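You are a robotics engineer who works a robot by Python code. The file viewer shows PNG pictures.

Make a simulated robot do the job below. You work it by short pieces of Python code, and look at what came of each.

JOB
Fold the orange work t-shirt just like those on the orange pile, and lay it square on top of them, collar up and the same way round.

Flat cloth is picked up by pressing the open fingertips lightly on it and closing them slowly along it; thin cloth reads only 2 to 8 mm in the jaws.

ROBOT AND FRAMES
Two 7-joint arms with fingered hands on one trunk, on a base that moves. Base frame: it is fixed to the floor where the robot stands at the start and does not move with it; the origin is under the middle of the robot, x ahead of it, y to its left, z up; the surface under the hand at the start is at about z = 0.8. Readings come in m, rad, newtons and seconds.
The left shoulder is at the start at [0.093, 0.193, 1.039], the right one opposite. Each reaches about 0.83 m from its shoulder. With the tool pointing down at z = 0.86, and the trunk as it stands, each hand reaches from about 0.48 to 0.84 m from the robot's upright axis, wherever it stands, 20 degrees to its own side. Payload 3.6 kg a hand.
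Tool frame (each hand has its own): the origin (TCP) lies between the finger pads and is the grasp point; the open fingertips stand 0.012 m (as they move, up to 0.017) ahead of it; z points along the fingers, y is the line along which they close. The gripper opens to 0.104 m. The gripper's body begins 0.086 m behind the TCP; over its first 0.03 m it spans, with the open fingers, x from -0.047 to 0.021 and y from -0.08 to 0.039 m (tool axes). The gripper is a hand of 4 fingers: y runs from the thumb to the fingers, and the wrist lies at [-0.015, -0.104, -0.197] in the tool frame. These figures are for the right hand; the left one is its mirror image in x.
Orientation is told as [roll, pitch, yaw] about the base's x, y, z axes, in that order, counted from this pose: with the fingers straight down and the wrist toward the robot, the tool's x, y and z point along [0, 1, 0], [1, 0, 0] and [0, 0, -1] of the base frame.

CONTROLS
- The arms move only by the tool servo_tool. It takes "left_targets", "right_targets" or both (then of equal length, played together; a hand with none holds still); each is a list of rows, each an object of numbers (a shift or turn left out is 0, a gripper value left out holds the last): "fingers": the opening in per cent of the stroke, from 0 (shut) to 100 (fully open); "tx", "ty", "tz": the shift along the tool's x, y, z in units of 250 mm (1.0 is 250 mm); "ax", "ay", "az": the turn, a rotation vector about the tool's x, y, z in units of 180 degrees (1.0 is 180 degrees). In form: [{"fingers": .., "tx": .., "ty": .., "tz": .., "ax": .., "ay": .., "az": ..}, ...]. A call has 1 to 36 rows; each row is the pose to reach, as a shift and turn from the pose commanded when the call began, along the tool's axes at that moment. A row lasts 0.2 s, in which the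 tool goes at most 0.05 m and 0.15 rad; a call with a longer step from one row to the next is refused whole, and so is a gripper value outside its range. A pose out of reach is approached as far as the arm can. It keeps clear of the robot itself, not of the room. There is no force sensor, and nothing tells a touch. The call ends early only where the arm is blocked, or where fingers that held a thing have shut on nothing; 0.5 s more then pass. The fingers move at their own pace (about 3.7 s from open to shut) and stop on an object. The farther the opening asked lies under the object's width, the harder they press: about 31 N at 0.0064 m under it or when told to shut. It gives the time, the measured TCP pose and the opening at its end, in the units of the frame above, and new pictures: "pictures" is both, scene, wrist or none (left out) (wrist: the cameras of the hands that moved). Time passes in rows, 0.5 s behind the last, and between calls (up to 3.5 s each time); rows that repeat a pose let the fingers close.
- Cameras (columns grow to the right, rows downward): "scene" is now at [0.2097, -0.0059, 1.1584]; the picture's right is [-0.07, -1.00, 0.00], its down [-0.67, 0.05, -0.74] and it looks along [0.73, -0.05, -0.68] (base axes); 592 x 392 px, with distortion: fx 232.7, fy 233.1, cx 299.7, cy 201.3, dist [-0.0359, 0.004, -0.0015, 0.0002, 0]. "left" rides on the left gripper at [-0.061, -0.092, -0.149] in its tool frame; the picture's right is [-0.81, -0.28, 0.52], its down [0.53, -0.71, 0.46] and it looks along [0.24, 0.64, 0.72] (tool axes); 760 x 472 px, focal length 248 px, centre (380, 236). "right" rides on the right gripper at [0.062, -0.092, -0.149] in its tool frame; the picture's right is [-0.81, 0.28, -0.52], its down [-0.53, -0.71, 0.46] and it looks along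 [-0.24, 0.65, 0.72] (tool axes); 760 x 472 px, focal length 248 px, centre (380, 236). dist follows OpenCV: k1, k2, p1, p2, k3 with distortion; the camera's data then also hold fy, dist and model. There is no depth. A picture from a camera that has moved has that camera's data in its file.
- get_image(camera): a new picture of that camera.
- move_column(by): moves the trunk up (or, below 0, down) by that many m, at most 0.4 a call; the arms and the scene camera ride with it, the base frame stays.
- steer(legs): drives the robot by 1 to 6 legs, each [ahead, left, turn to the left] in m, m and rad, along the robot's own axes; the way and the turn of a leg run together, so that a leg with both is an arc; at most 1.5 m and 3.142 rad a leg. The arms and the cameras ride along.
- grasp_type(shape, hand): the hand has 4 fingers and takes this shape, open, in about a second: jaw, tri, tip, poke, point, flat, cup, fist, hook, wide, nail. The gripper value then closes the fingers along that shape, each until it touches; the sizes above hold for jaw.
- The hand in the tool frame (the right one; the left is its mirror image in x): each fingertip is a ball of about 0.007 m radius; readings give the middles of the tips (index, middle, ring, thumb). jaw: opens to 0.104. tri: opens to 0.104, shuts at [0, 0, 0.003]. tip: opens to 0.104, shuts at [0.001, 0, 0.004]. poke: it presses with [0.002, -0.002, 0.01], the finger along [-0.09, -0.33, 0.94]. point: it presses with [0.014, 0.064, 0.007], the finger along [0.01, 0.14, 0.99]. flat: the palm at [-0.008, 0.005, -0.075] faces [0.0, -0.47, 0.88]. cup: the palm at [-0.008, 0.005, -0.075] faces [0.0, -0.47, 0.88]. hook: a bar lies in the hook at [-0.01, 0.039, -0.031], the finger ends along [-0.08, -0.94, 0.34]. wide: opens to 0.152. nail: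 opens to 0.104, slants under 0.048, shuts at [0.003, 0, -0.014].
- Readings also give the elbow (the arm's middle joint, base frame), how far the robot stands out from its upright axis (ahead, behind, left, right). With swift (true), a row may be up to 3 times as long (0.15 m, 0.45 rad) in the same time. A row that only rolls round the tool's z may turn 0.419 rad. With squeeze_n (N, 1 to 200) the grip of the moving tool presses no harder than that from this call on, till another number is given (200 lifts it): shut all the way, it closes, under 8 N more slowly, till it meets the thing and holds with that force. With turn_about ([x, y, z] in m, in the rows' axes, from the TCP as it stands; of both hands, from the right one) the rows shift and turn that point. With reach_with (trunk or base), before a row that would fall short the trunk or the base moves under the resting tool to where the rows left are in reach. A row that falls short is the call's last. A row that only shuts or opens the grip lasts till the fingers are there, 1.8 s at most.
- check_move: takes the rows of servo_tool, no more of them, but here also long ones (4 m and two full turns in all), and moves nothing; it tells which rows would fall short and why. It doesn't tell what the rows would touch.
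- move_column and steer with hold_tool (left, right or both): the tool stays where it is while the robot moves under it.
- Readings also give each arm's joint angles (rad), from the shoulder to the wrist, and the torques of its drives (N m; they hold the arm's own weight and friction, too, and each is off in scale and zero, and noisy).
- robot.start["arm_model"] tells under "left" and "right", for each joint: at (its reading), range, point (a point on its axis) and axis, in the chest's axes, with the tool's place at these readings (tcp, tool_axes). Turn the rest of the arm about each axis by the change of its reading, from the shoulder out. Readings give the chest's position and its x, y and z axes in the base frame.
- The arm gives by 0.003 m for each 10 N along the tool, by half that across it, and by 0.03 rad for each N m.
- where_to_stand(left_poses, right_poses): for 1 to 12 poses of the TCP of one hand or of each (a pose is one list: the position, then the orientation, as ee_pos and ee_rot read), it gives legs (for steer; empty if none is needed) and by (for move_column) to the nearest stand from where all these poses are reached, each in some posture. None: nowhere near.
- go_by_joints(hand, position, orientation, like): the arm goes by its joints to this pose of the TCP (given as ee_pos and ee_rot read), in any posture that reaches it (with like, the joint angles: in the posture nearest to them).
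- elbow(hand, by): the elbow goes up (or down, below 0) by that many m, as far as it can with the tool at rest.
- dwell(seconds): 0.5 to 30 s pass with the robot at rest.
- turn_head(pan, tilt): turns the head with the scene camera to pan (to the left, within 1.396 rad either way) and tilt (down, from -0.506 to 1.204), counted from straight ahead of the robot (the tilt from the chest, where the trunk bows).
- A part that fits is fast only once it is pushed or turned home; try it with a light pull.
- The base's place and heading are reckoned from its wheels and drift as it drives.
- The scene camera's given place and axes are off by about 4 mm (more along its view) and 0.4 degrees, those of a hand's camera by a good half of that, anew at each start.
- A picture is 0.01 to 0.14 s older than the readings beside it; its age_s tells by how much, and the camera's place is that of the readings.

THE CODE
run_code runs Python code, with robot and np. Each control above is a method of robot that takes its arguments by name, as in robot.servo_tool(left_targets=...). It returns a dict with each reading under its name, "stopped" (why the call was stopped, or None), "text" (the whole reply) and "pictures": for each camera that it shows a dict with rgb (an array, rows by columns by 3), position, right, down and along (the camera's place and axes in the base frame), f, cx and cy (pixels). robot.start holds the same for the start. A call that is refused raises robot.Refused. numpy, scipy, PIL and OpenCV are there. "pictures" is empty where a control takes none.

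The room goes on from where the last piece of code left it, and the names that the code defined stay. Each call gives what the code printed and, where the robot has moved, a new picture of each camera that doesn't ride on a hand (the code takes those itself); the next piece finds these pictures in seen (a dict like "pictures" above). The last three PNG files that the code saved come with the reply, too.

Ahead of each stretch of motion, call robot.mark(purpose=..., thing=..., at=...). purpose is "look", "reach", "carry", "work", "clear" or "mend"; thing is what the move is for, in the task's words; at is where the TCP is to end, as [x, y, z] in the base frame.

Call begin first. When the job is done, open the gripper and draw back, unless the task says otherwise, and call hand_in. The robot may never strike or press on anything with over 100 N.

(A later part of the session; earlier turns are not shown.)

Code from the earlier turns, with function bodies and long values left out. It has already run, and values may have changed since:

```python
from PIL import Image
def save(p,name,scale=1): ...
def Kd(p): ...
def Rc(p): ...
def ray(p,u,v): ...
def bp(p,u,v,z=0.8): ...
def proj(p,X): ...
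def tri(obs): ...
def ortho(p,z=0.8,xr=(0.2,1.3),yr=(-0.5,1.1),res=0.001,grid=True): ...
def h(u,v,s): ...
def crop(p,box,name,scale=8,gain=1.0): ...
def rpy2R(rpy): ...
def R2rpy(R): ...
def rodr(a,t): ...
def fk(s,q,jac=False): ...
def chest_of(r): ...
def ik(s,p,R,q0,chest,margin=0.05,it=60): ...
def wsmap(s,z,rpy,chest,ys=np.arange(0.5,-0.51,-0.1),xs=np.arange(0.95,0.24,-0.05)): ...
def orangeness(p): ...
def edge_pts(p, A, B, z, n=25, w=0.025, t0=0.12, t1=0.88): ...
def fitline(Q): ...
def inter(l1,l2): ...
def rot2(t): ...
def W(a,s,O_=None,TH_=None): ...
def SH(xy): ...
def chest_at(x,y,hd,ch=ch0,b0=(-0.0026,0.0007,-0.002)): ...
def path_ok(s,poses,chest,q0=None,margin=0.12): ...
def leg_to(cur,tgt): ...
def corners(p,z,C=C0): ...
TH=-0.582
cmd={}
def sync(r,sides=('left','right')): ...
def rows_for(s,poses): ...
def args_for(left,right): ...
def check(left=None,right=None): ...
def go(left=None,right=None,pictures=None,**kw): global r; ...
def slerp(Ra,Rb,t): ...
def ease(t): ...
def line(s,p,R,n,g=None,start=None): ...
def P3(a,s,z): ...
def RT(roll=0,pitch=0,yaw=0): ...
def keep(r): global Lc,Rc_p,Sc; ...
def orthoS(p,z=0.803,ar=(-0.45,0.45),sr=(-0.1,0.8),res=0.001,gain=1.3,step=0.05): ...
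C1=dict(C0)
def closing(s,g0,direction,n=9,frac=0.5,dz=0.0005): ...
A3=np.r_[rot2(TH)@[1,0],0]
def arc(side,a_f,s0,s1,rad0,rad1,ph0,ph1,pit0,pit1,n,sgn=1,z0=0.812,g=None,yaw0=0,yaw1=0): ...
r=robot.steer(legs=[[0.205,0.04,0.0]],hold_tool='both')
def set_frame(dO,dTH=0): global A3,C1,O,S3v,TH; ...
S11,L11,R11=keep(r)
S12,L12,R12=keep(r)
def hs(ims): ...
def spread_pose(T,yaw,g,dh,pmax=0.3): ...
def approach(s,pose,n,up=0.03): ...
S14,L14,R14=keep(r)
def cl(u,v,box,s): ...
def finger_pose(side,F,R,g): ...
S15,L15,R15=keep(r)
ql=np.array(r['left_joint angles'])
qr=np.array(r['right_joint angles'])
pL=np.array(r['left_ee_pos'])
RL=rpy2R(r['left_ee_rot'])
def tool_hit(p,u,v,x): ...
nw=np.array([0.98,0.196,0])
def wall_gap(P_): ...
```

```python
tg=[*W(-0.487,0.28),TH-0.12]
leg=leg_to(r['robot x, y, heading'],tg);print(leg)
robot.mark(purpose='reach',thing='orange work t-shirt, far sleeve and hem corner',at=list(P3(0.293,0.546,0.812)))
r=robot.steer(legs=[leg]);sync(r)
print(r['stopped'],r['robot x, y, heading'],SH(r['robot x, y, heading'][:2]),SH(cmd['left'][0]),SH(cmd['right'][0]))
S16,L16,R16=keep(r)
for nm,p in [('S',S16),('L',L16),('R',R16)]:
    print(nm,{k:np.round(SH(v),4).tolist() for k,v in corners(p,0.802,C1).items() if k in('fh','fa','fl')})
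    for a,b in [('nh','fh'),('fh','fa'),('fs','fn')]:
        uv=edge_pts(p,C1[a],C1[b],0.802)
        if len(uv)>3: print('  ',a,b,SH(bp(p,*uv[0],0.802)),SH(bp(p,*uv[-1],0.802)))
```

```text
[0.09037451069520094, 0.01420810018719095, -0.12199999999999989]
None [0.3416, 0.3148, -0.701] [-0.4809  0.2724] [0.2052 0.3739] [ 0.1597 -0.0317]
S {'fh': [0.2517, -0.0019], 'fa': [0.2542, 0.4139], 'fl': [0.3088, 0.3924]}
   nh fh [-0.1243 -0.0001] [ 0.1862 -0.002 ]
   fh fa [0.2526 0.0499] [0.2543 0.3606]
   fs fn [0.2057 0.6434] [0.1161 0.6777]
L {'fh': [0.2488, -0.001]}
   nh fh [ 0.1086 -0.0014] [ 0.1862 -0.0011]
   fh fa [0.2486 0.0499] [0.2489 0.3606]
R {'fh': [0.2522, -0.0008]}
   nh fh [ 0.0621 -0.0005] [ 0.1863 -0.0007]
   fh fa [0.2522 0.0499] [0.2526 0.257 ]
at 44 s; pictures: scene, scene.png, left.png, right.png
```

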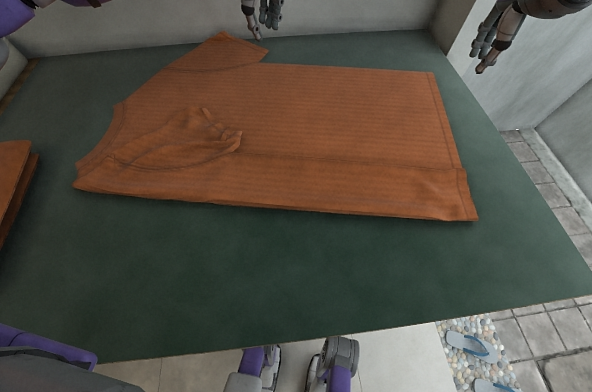

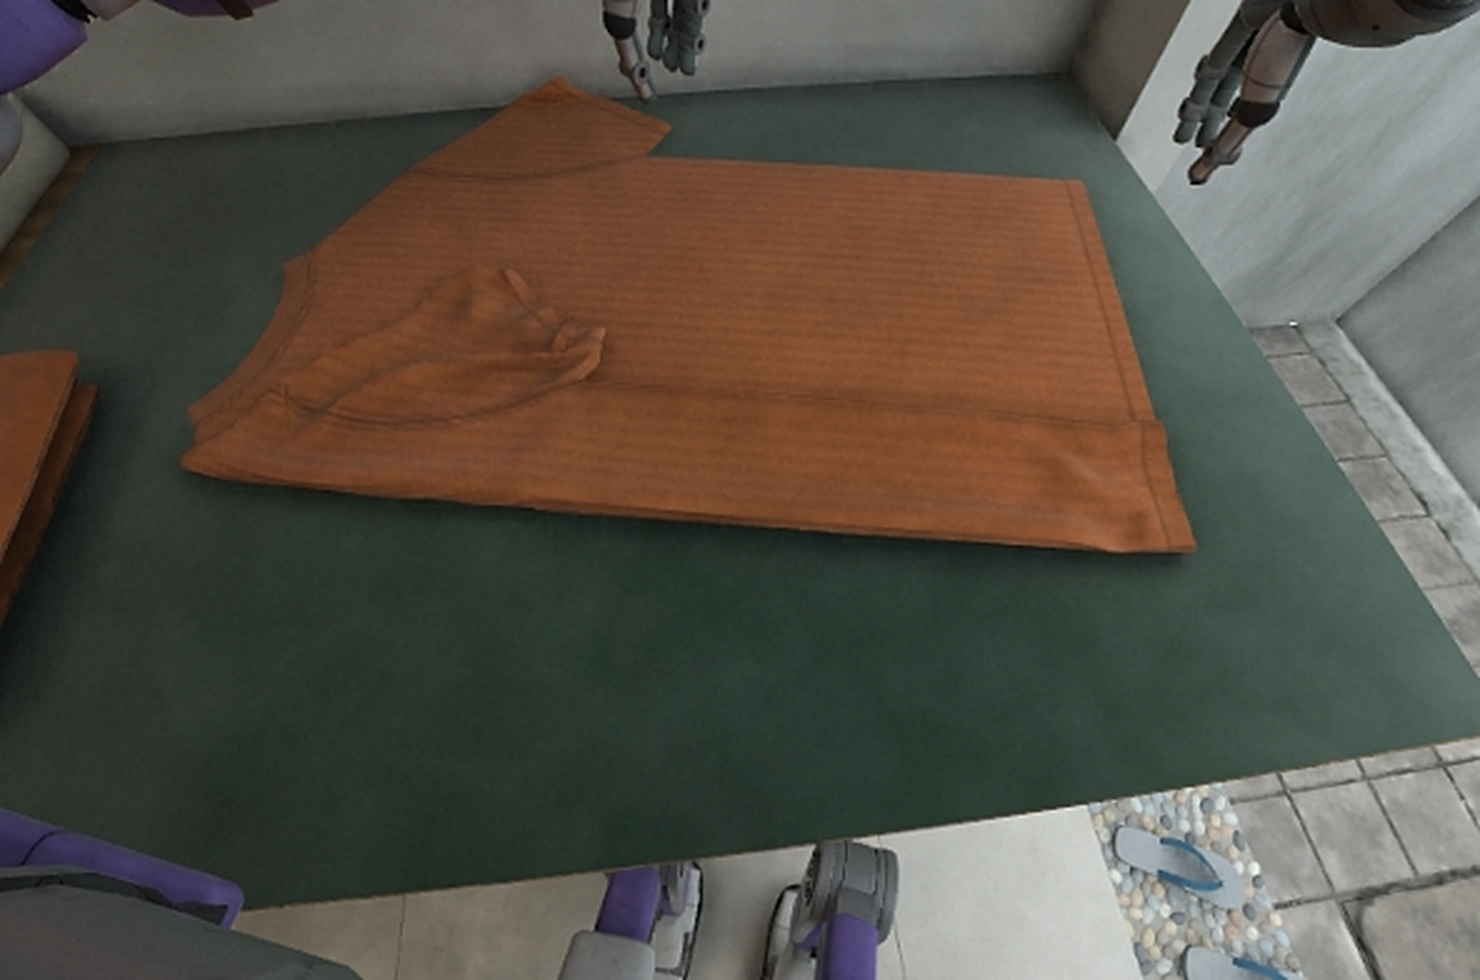

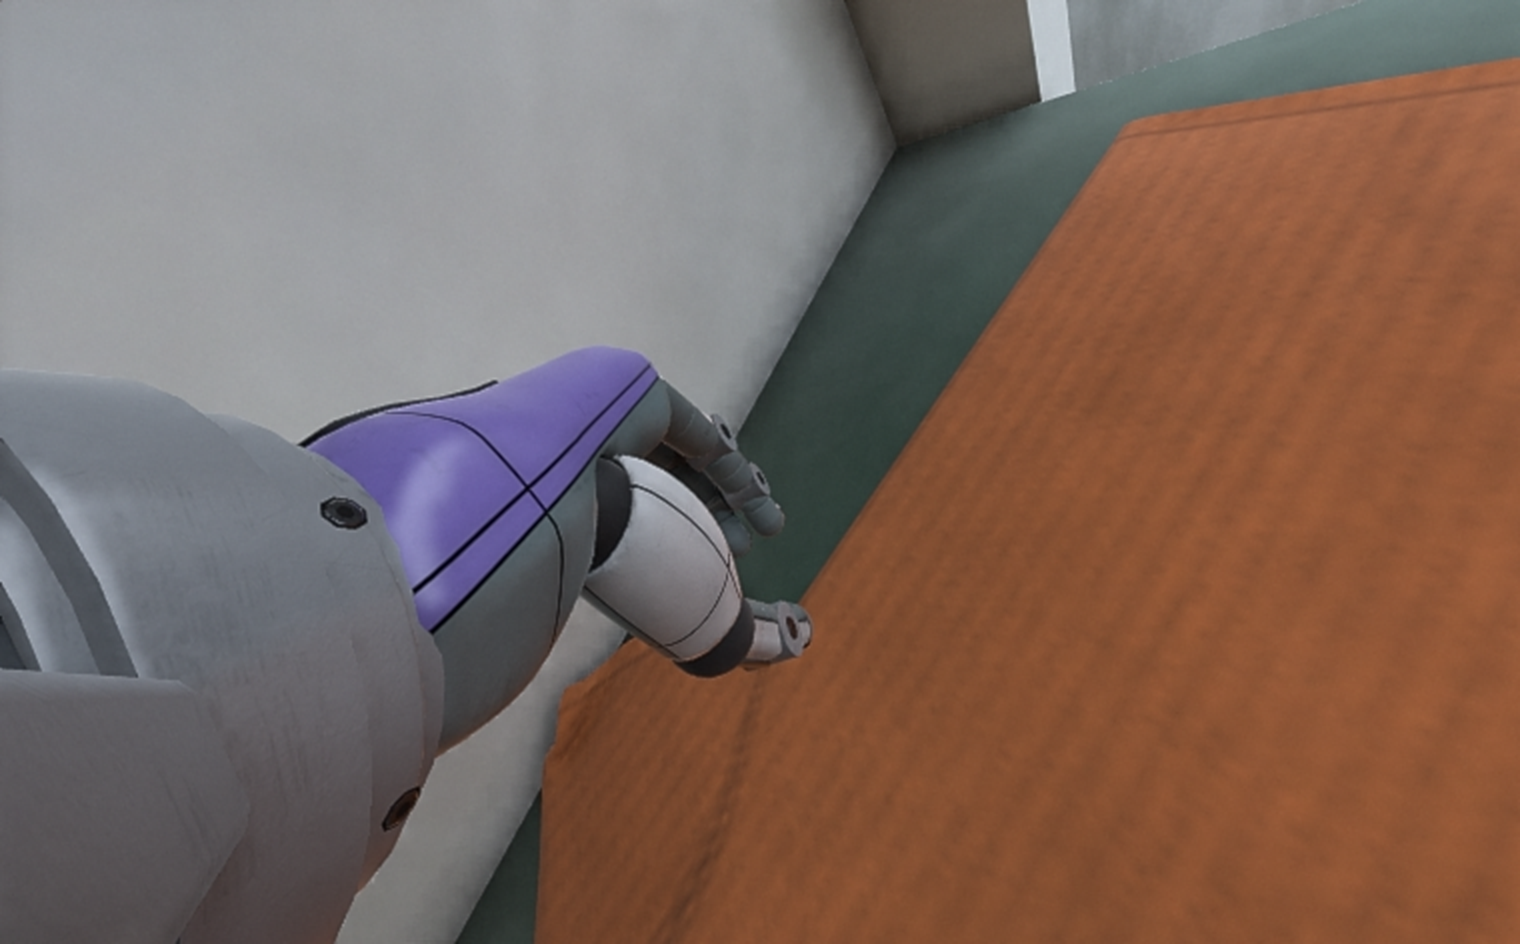

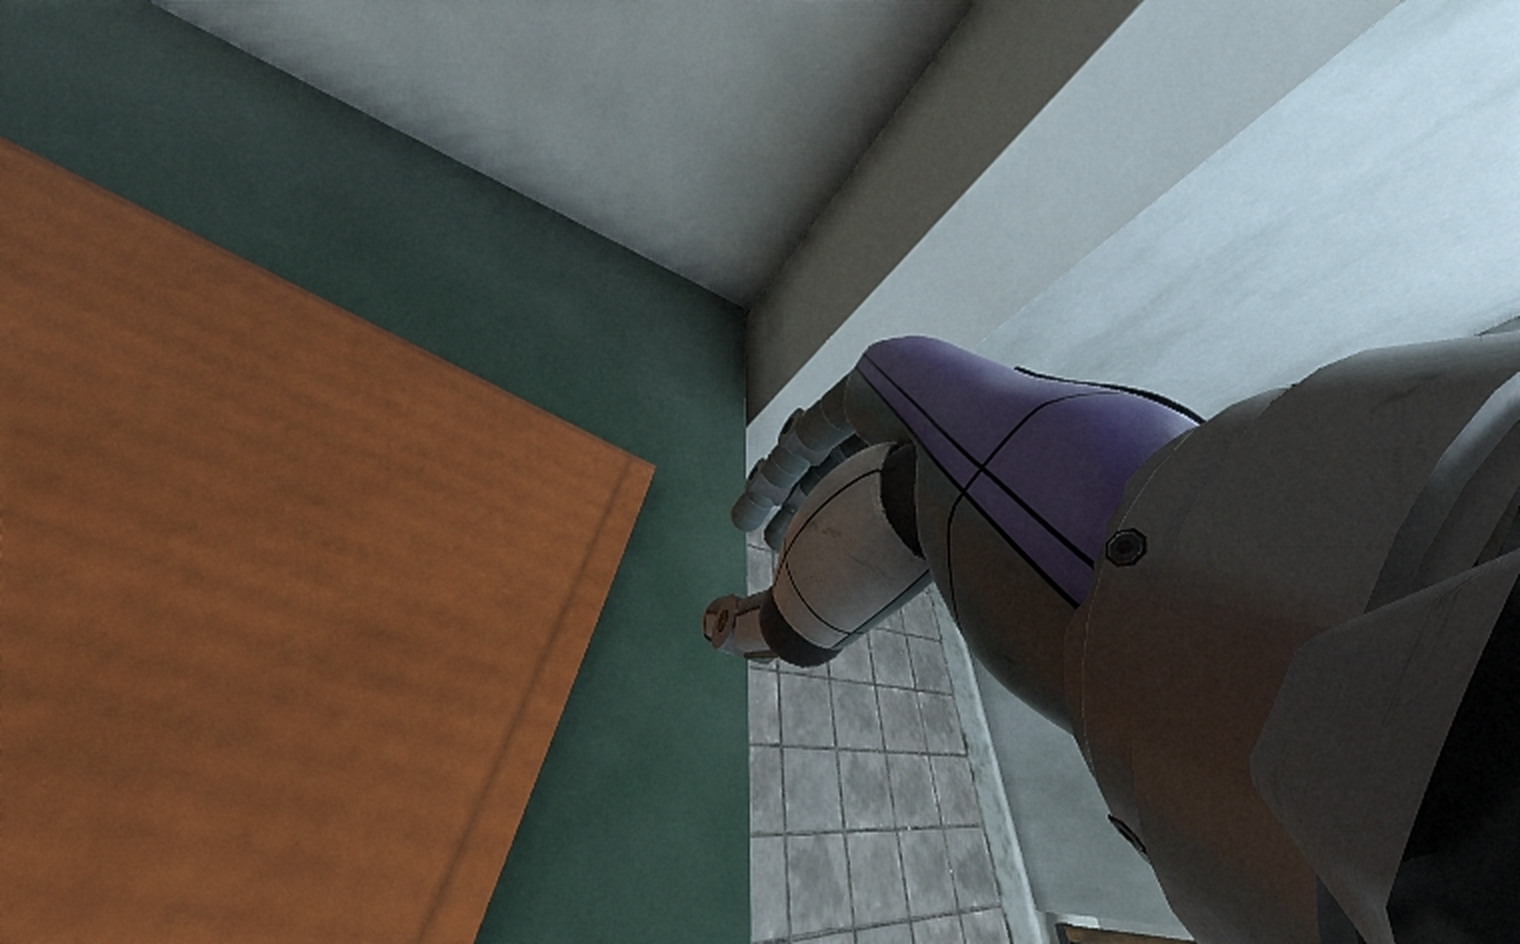

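```python
set_frame(0.0045*A3[:2]-0.001*S3v[:2])
RgL=RT(-0.1,-0.05,0.9)
Lq=line('left',P3(0.281,0.549,0.85),RgL,13,32);Rq=line('right',P3(0.219,0.033,0.85),RT(0,-0.025,0),13,32)
c=check(Lq,Rq)
if 'every row' in c['text']:
    go(Lq,Rq,'both');print(r['left_joint angles'],r['left_elbow'])
    S17,L17,R17=keep(r)
    Image.fromarray(hs([orthoS(L17,ar=(0.15,0.42),sr=(0.38,0.68),res=0.0004),orthoS(R17,ar=(0.08,0.35),sr=(-0.05,0.25),res=0.0004)])).save('right.png')
```

```text
every row is in reach
left fingertips at the last pose, as now bent (base frame): [[1.156, 0.123, 0.848], [1.151, 0.139, 0.846], [1.145, 0.155, 0.849], [1.112, 0.115, 0.846]]
right fingertips at the last pose, as now bent (base frame): [[0.817, -0.28, 0.847], [0.808, -0.295, 0.847], [0.799, -0.309, 0.851], [0.777, -0.261, 0.847]]
left pos [1.1332, 0.1224, 0.85] err [0.0003 0.0002 0.    ] rot [-0.103, -0.049, 0.316] w 0.0318 tq [18.04, -0.32, 6.04, 0.64, -0.68, 0.12, 0.09]
right pos [0.7967, -0.274, 0.8511] err [-0.      0.0001  0.0011] rot [0.0, -0.026, -0.583] w 0.0318 tq [19.65, 1.03, 5.81, 1.41, -0.23, -0.42, 0.06]
[2.143, 0.639, -1.456, 1.004, 0.82, -1.405, 1.454] [0.849, 0.358, 1.028]
at 47 s; pictures: scene, scene.png, left.png, right.png
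```

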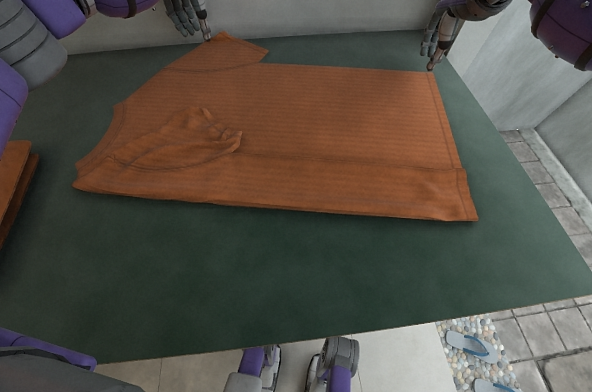

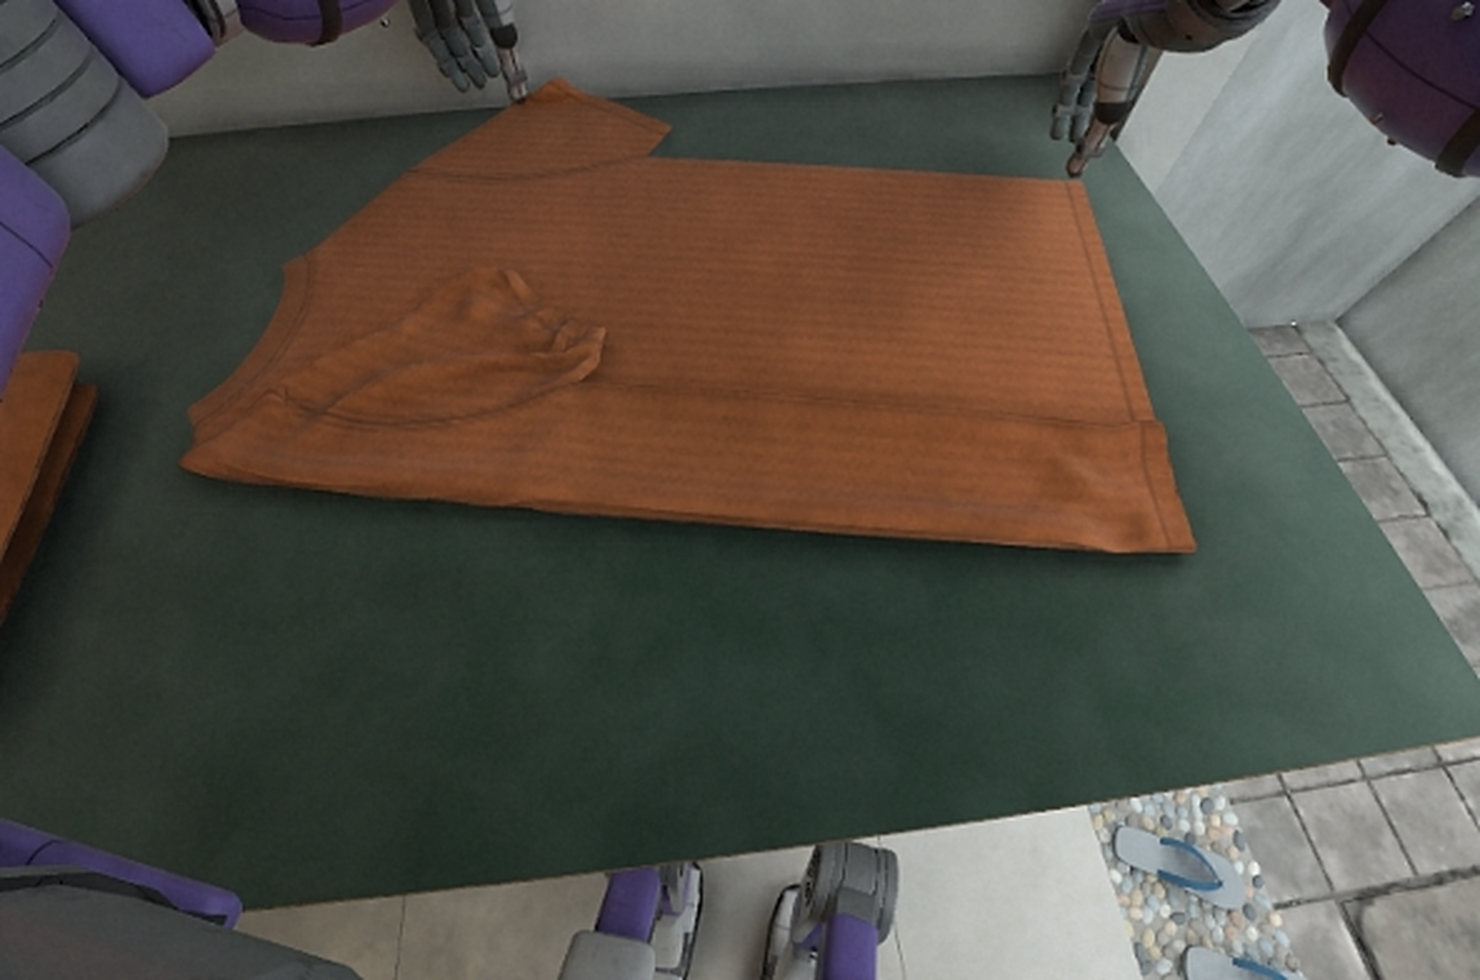

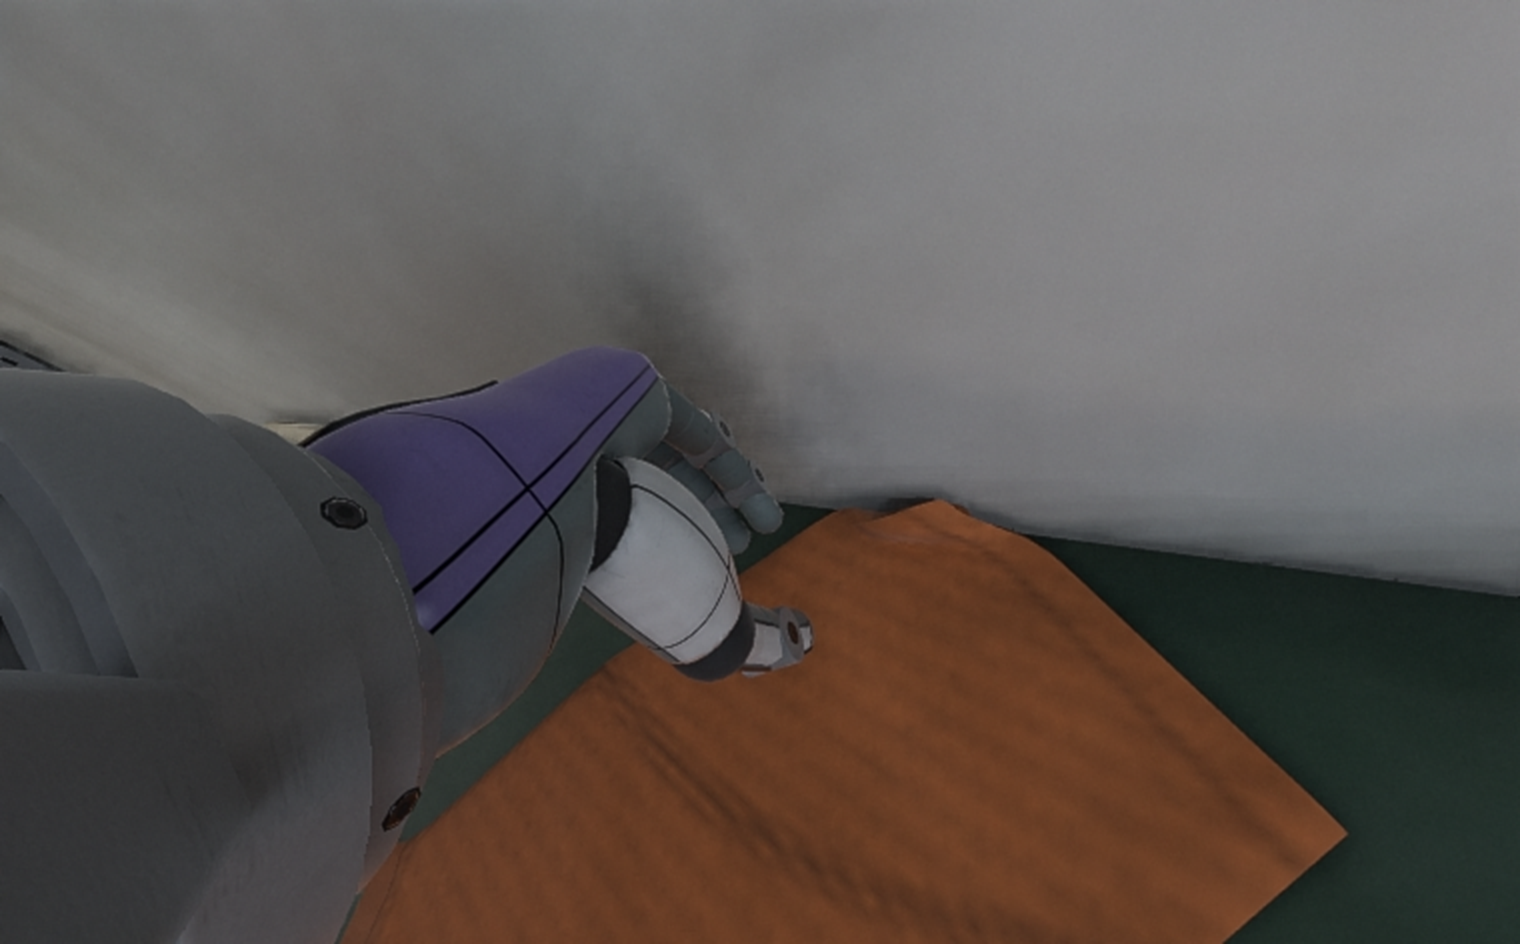

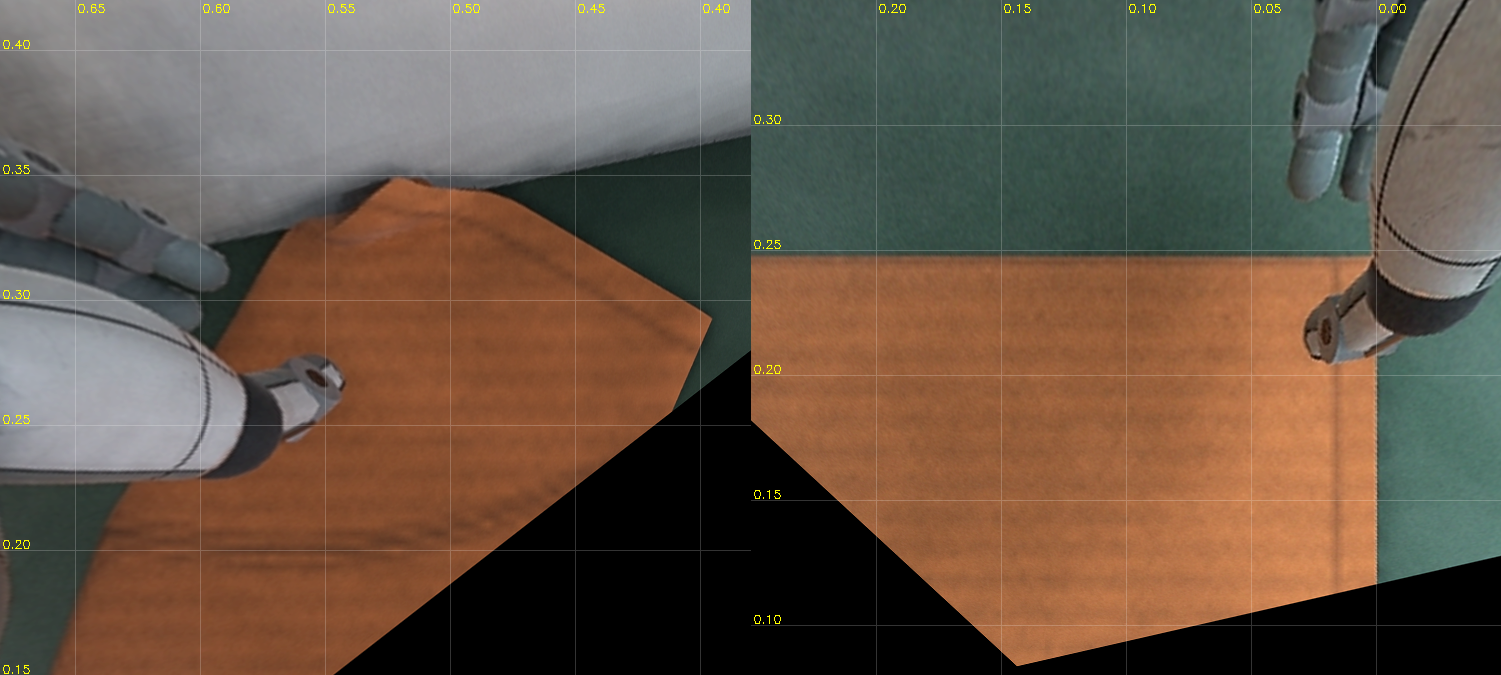

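```python
RgL=RT(-0.06,-0.04,0.93);RgR=RT(0,-0.025,0)
Lq=line('left',P3(0.289,0.559,0.822),RgL,3);Rq=line('right',P3(0.221,0.033,0.822),RgR,3)
Lq+=[(P3(0.289,0.559,z),RgL,None) for z in(0.815,0.812,0.8105)];Rq+=[(P3(0.221,0.033,z),RgR,None) for z in(0.815,0.812,0.8105)]
c=check(Lq,Rq)
go(Lq,Rq,'both')
print(r['left_fingertips'],r['right_fingertips'])
S18,L18,R18=keep(r)
crop(L18,(300,180,560,400),'left.png',5,1.8);crop(R18,(240,180,460,400),'right.png',5,1.3)
```

```text
every row is in reach
left fingertips at the last pose, as now bent (base frame): [[1.17, 0.129, 0.808], [1.164, 0.145, 0.807], [1.158, 0.16, 0.809], [1.122, 0.118, 0.807]]
right fingertips at the last pose, as now bent (base frame): [[0.822, -0.283, 0.808], [0.811, -0.297, 0.808], [0.803, -0.311, 0.812], [0.777, -0.261, 0.807]]
left pos [1.1447, 0.1262, 0.8131] err [-0.0004  0.0001  0.0026] rot [-0.059, -0.042, 0.344] w 0.0329 tq [16.02, 0.43, 4.46, 0.13, -0.25, 0.02, -0.02]
right pos [0.7985, -0.275, 0.814] err [0.0001 0.0002 0.0035] rot [0.0, -0.028, -0.583] w 0.0322 tq [16.42, 0.36, 4.4, 1.02, -0.06, -0.24, -0.04]
[[-0.0056, 0.0237, 0.0038], [0.0109, 0.0245, 0.0039], [0.0271, 0.0244, 0.0009], [-0.0006, -0.0233, 0.0026]] [[0.0065, 0.0237, 0.0048], [-0.0107, 0.0229, 0.0037], [-0.028, 0.0236, 0.0003], [0.0004, -0.0238, 0.0032]]
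at 48 s; pictures: scene, scene.png, left.png, right.png
```

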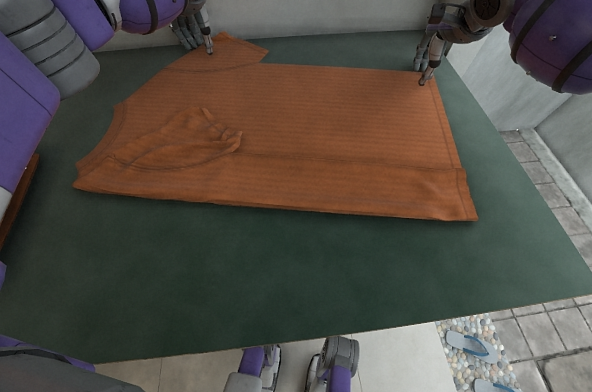

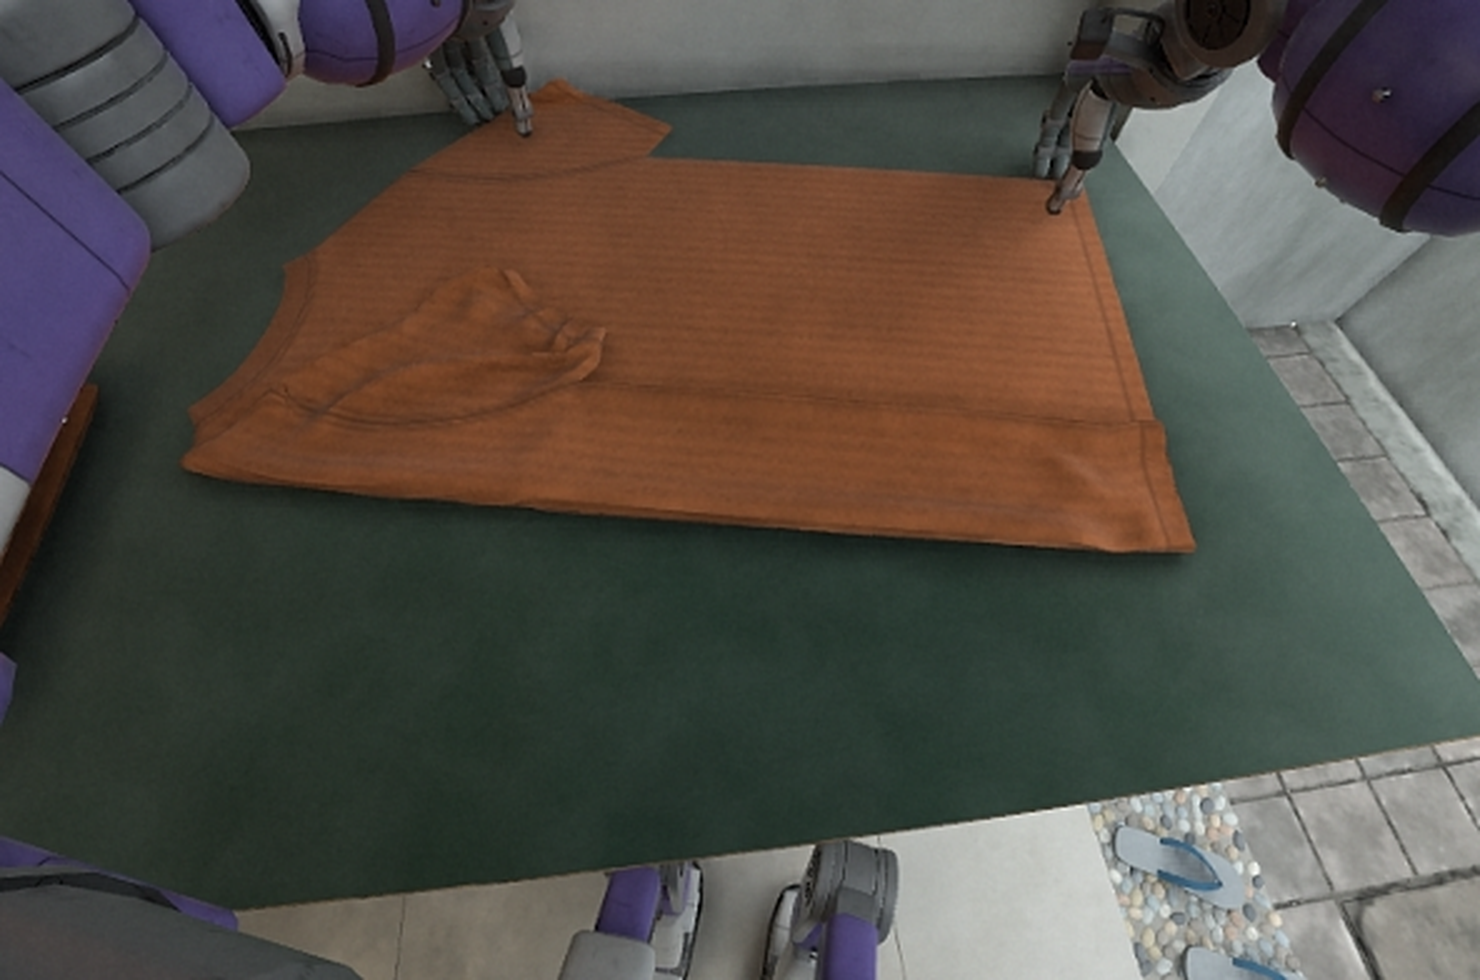

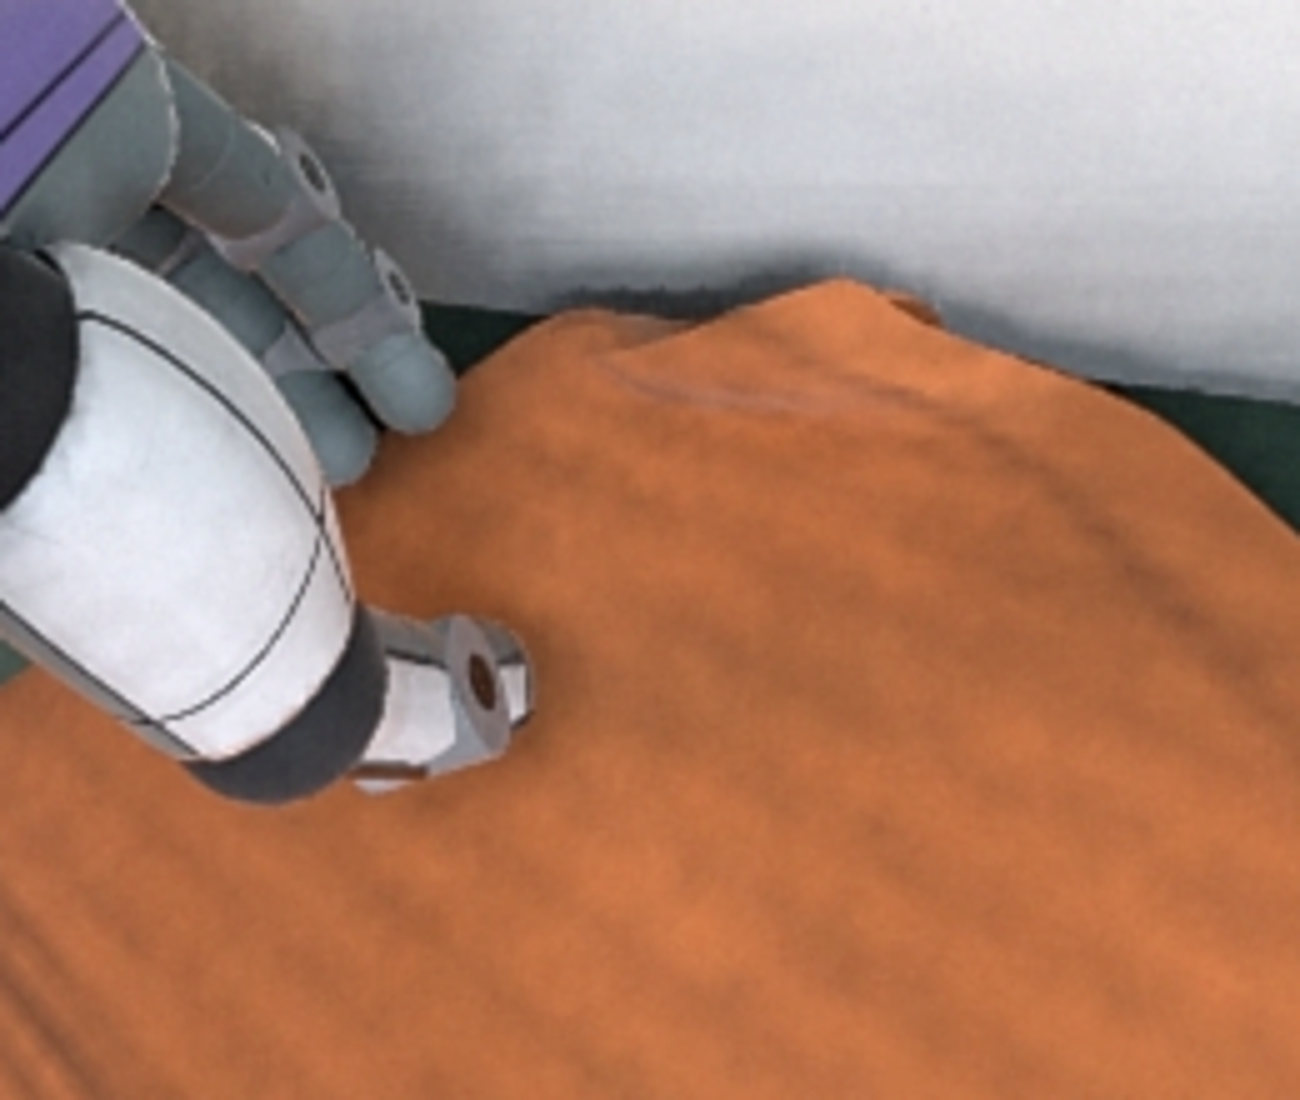

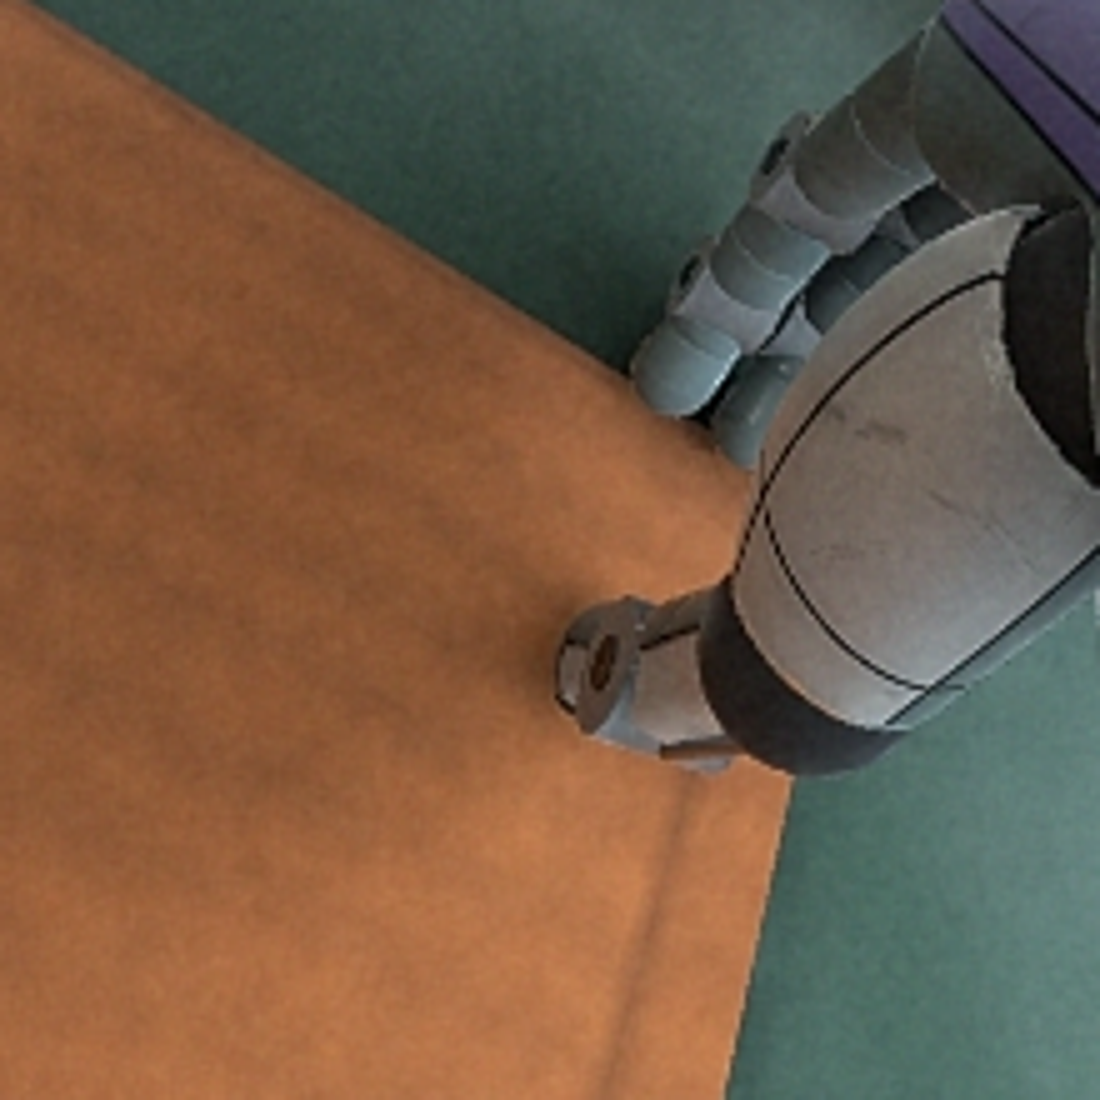

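```python
def ydir(s):
    y=cmd[s][1][:,1].copy();y[2]=0;return y/np.linalg.norm(y)
robot.mark(purpose='work',thing='orange work t-shirt, pinch far sleeve and hem corner',at=list(P3(0.279,0.546,0.812)))
go(closing('left',32,-ydir('left'),7,0.6),closing('right',32,-ydir('right'),7,0.6),'both')
print(r['left_fingertips'],r['right_fingertips'],SH(cmd['left'][0]),SH(cmd['right'][0]))
S19,L19,R19=keep(r)
crop(L19,(300,180,560,400),'left.png',5,1.8);crop(R19,(240,180,460,400),'right.png',5,1.3)
```

```text
left pos [1.1291, 0.1199, 0.8129] err [ 0.0005 -0.0002  0.0019] rot [-0.059, -0.044, 0.344] w 0.0 tq [16.35, -0.13, 5.36, 0.27, -0.12, -0.15, 0.05]
right pos [0.7836, -0.2664, 0.8129] err [-0.0001 -0.0008  0.0019] rot [-0.002, -0.03, -0.585] w 0.0007 tq [16.53, 0.07, 5.22, 1.37, 0.18, -0.17, -0.02]
[[-0.0056, 0.0088, 0.0053], [0.0108, 0.0043, 0.0037], [0.0277, -0.0005, 0.0007], [0.0002, -0.0025, 0.0032]] [[0.0082, 0.0083, 0.0039], [-0.0111, 0.0022, 0.0012], [-0.0283, 0.0033, 0.0003], [0.0001, 0.008, -0.0044]] [0.2785 0.5449] [0.2034 0.033 ]
at 51 s; pictures: scene, scene.png, left.png, right.png
```

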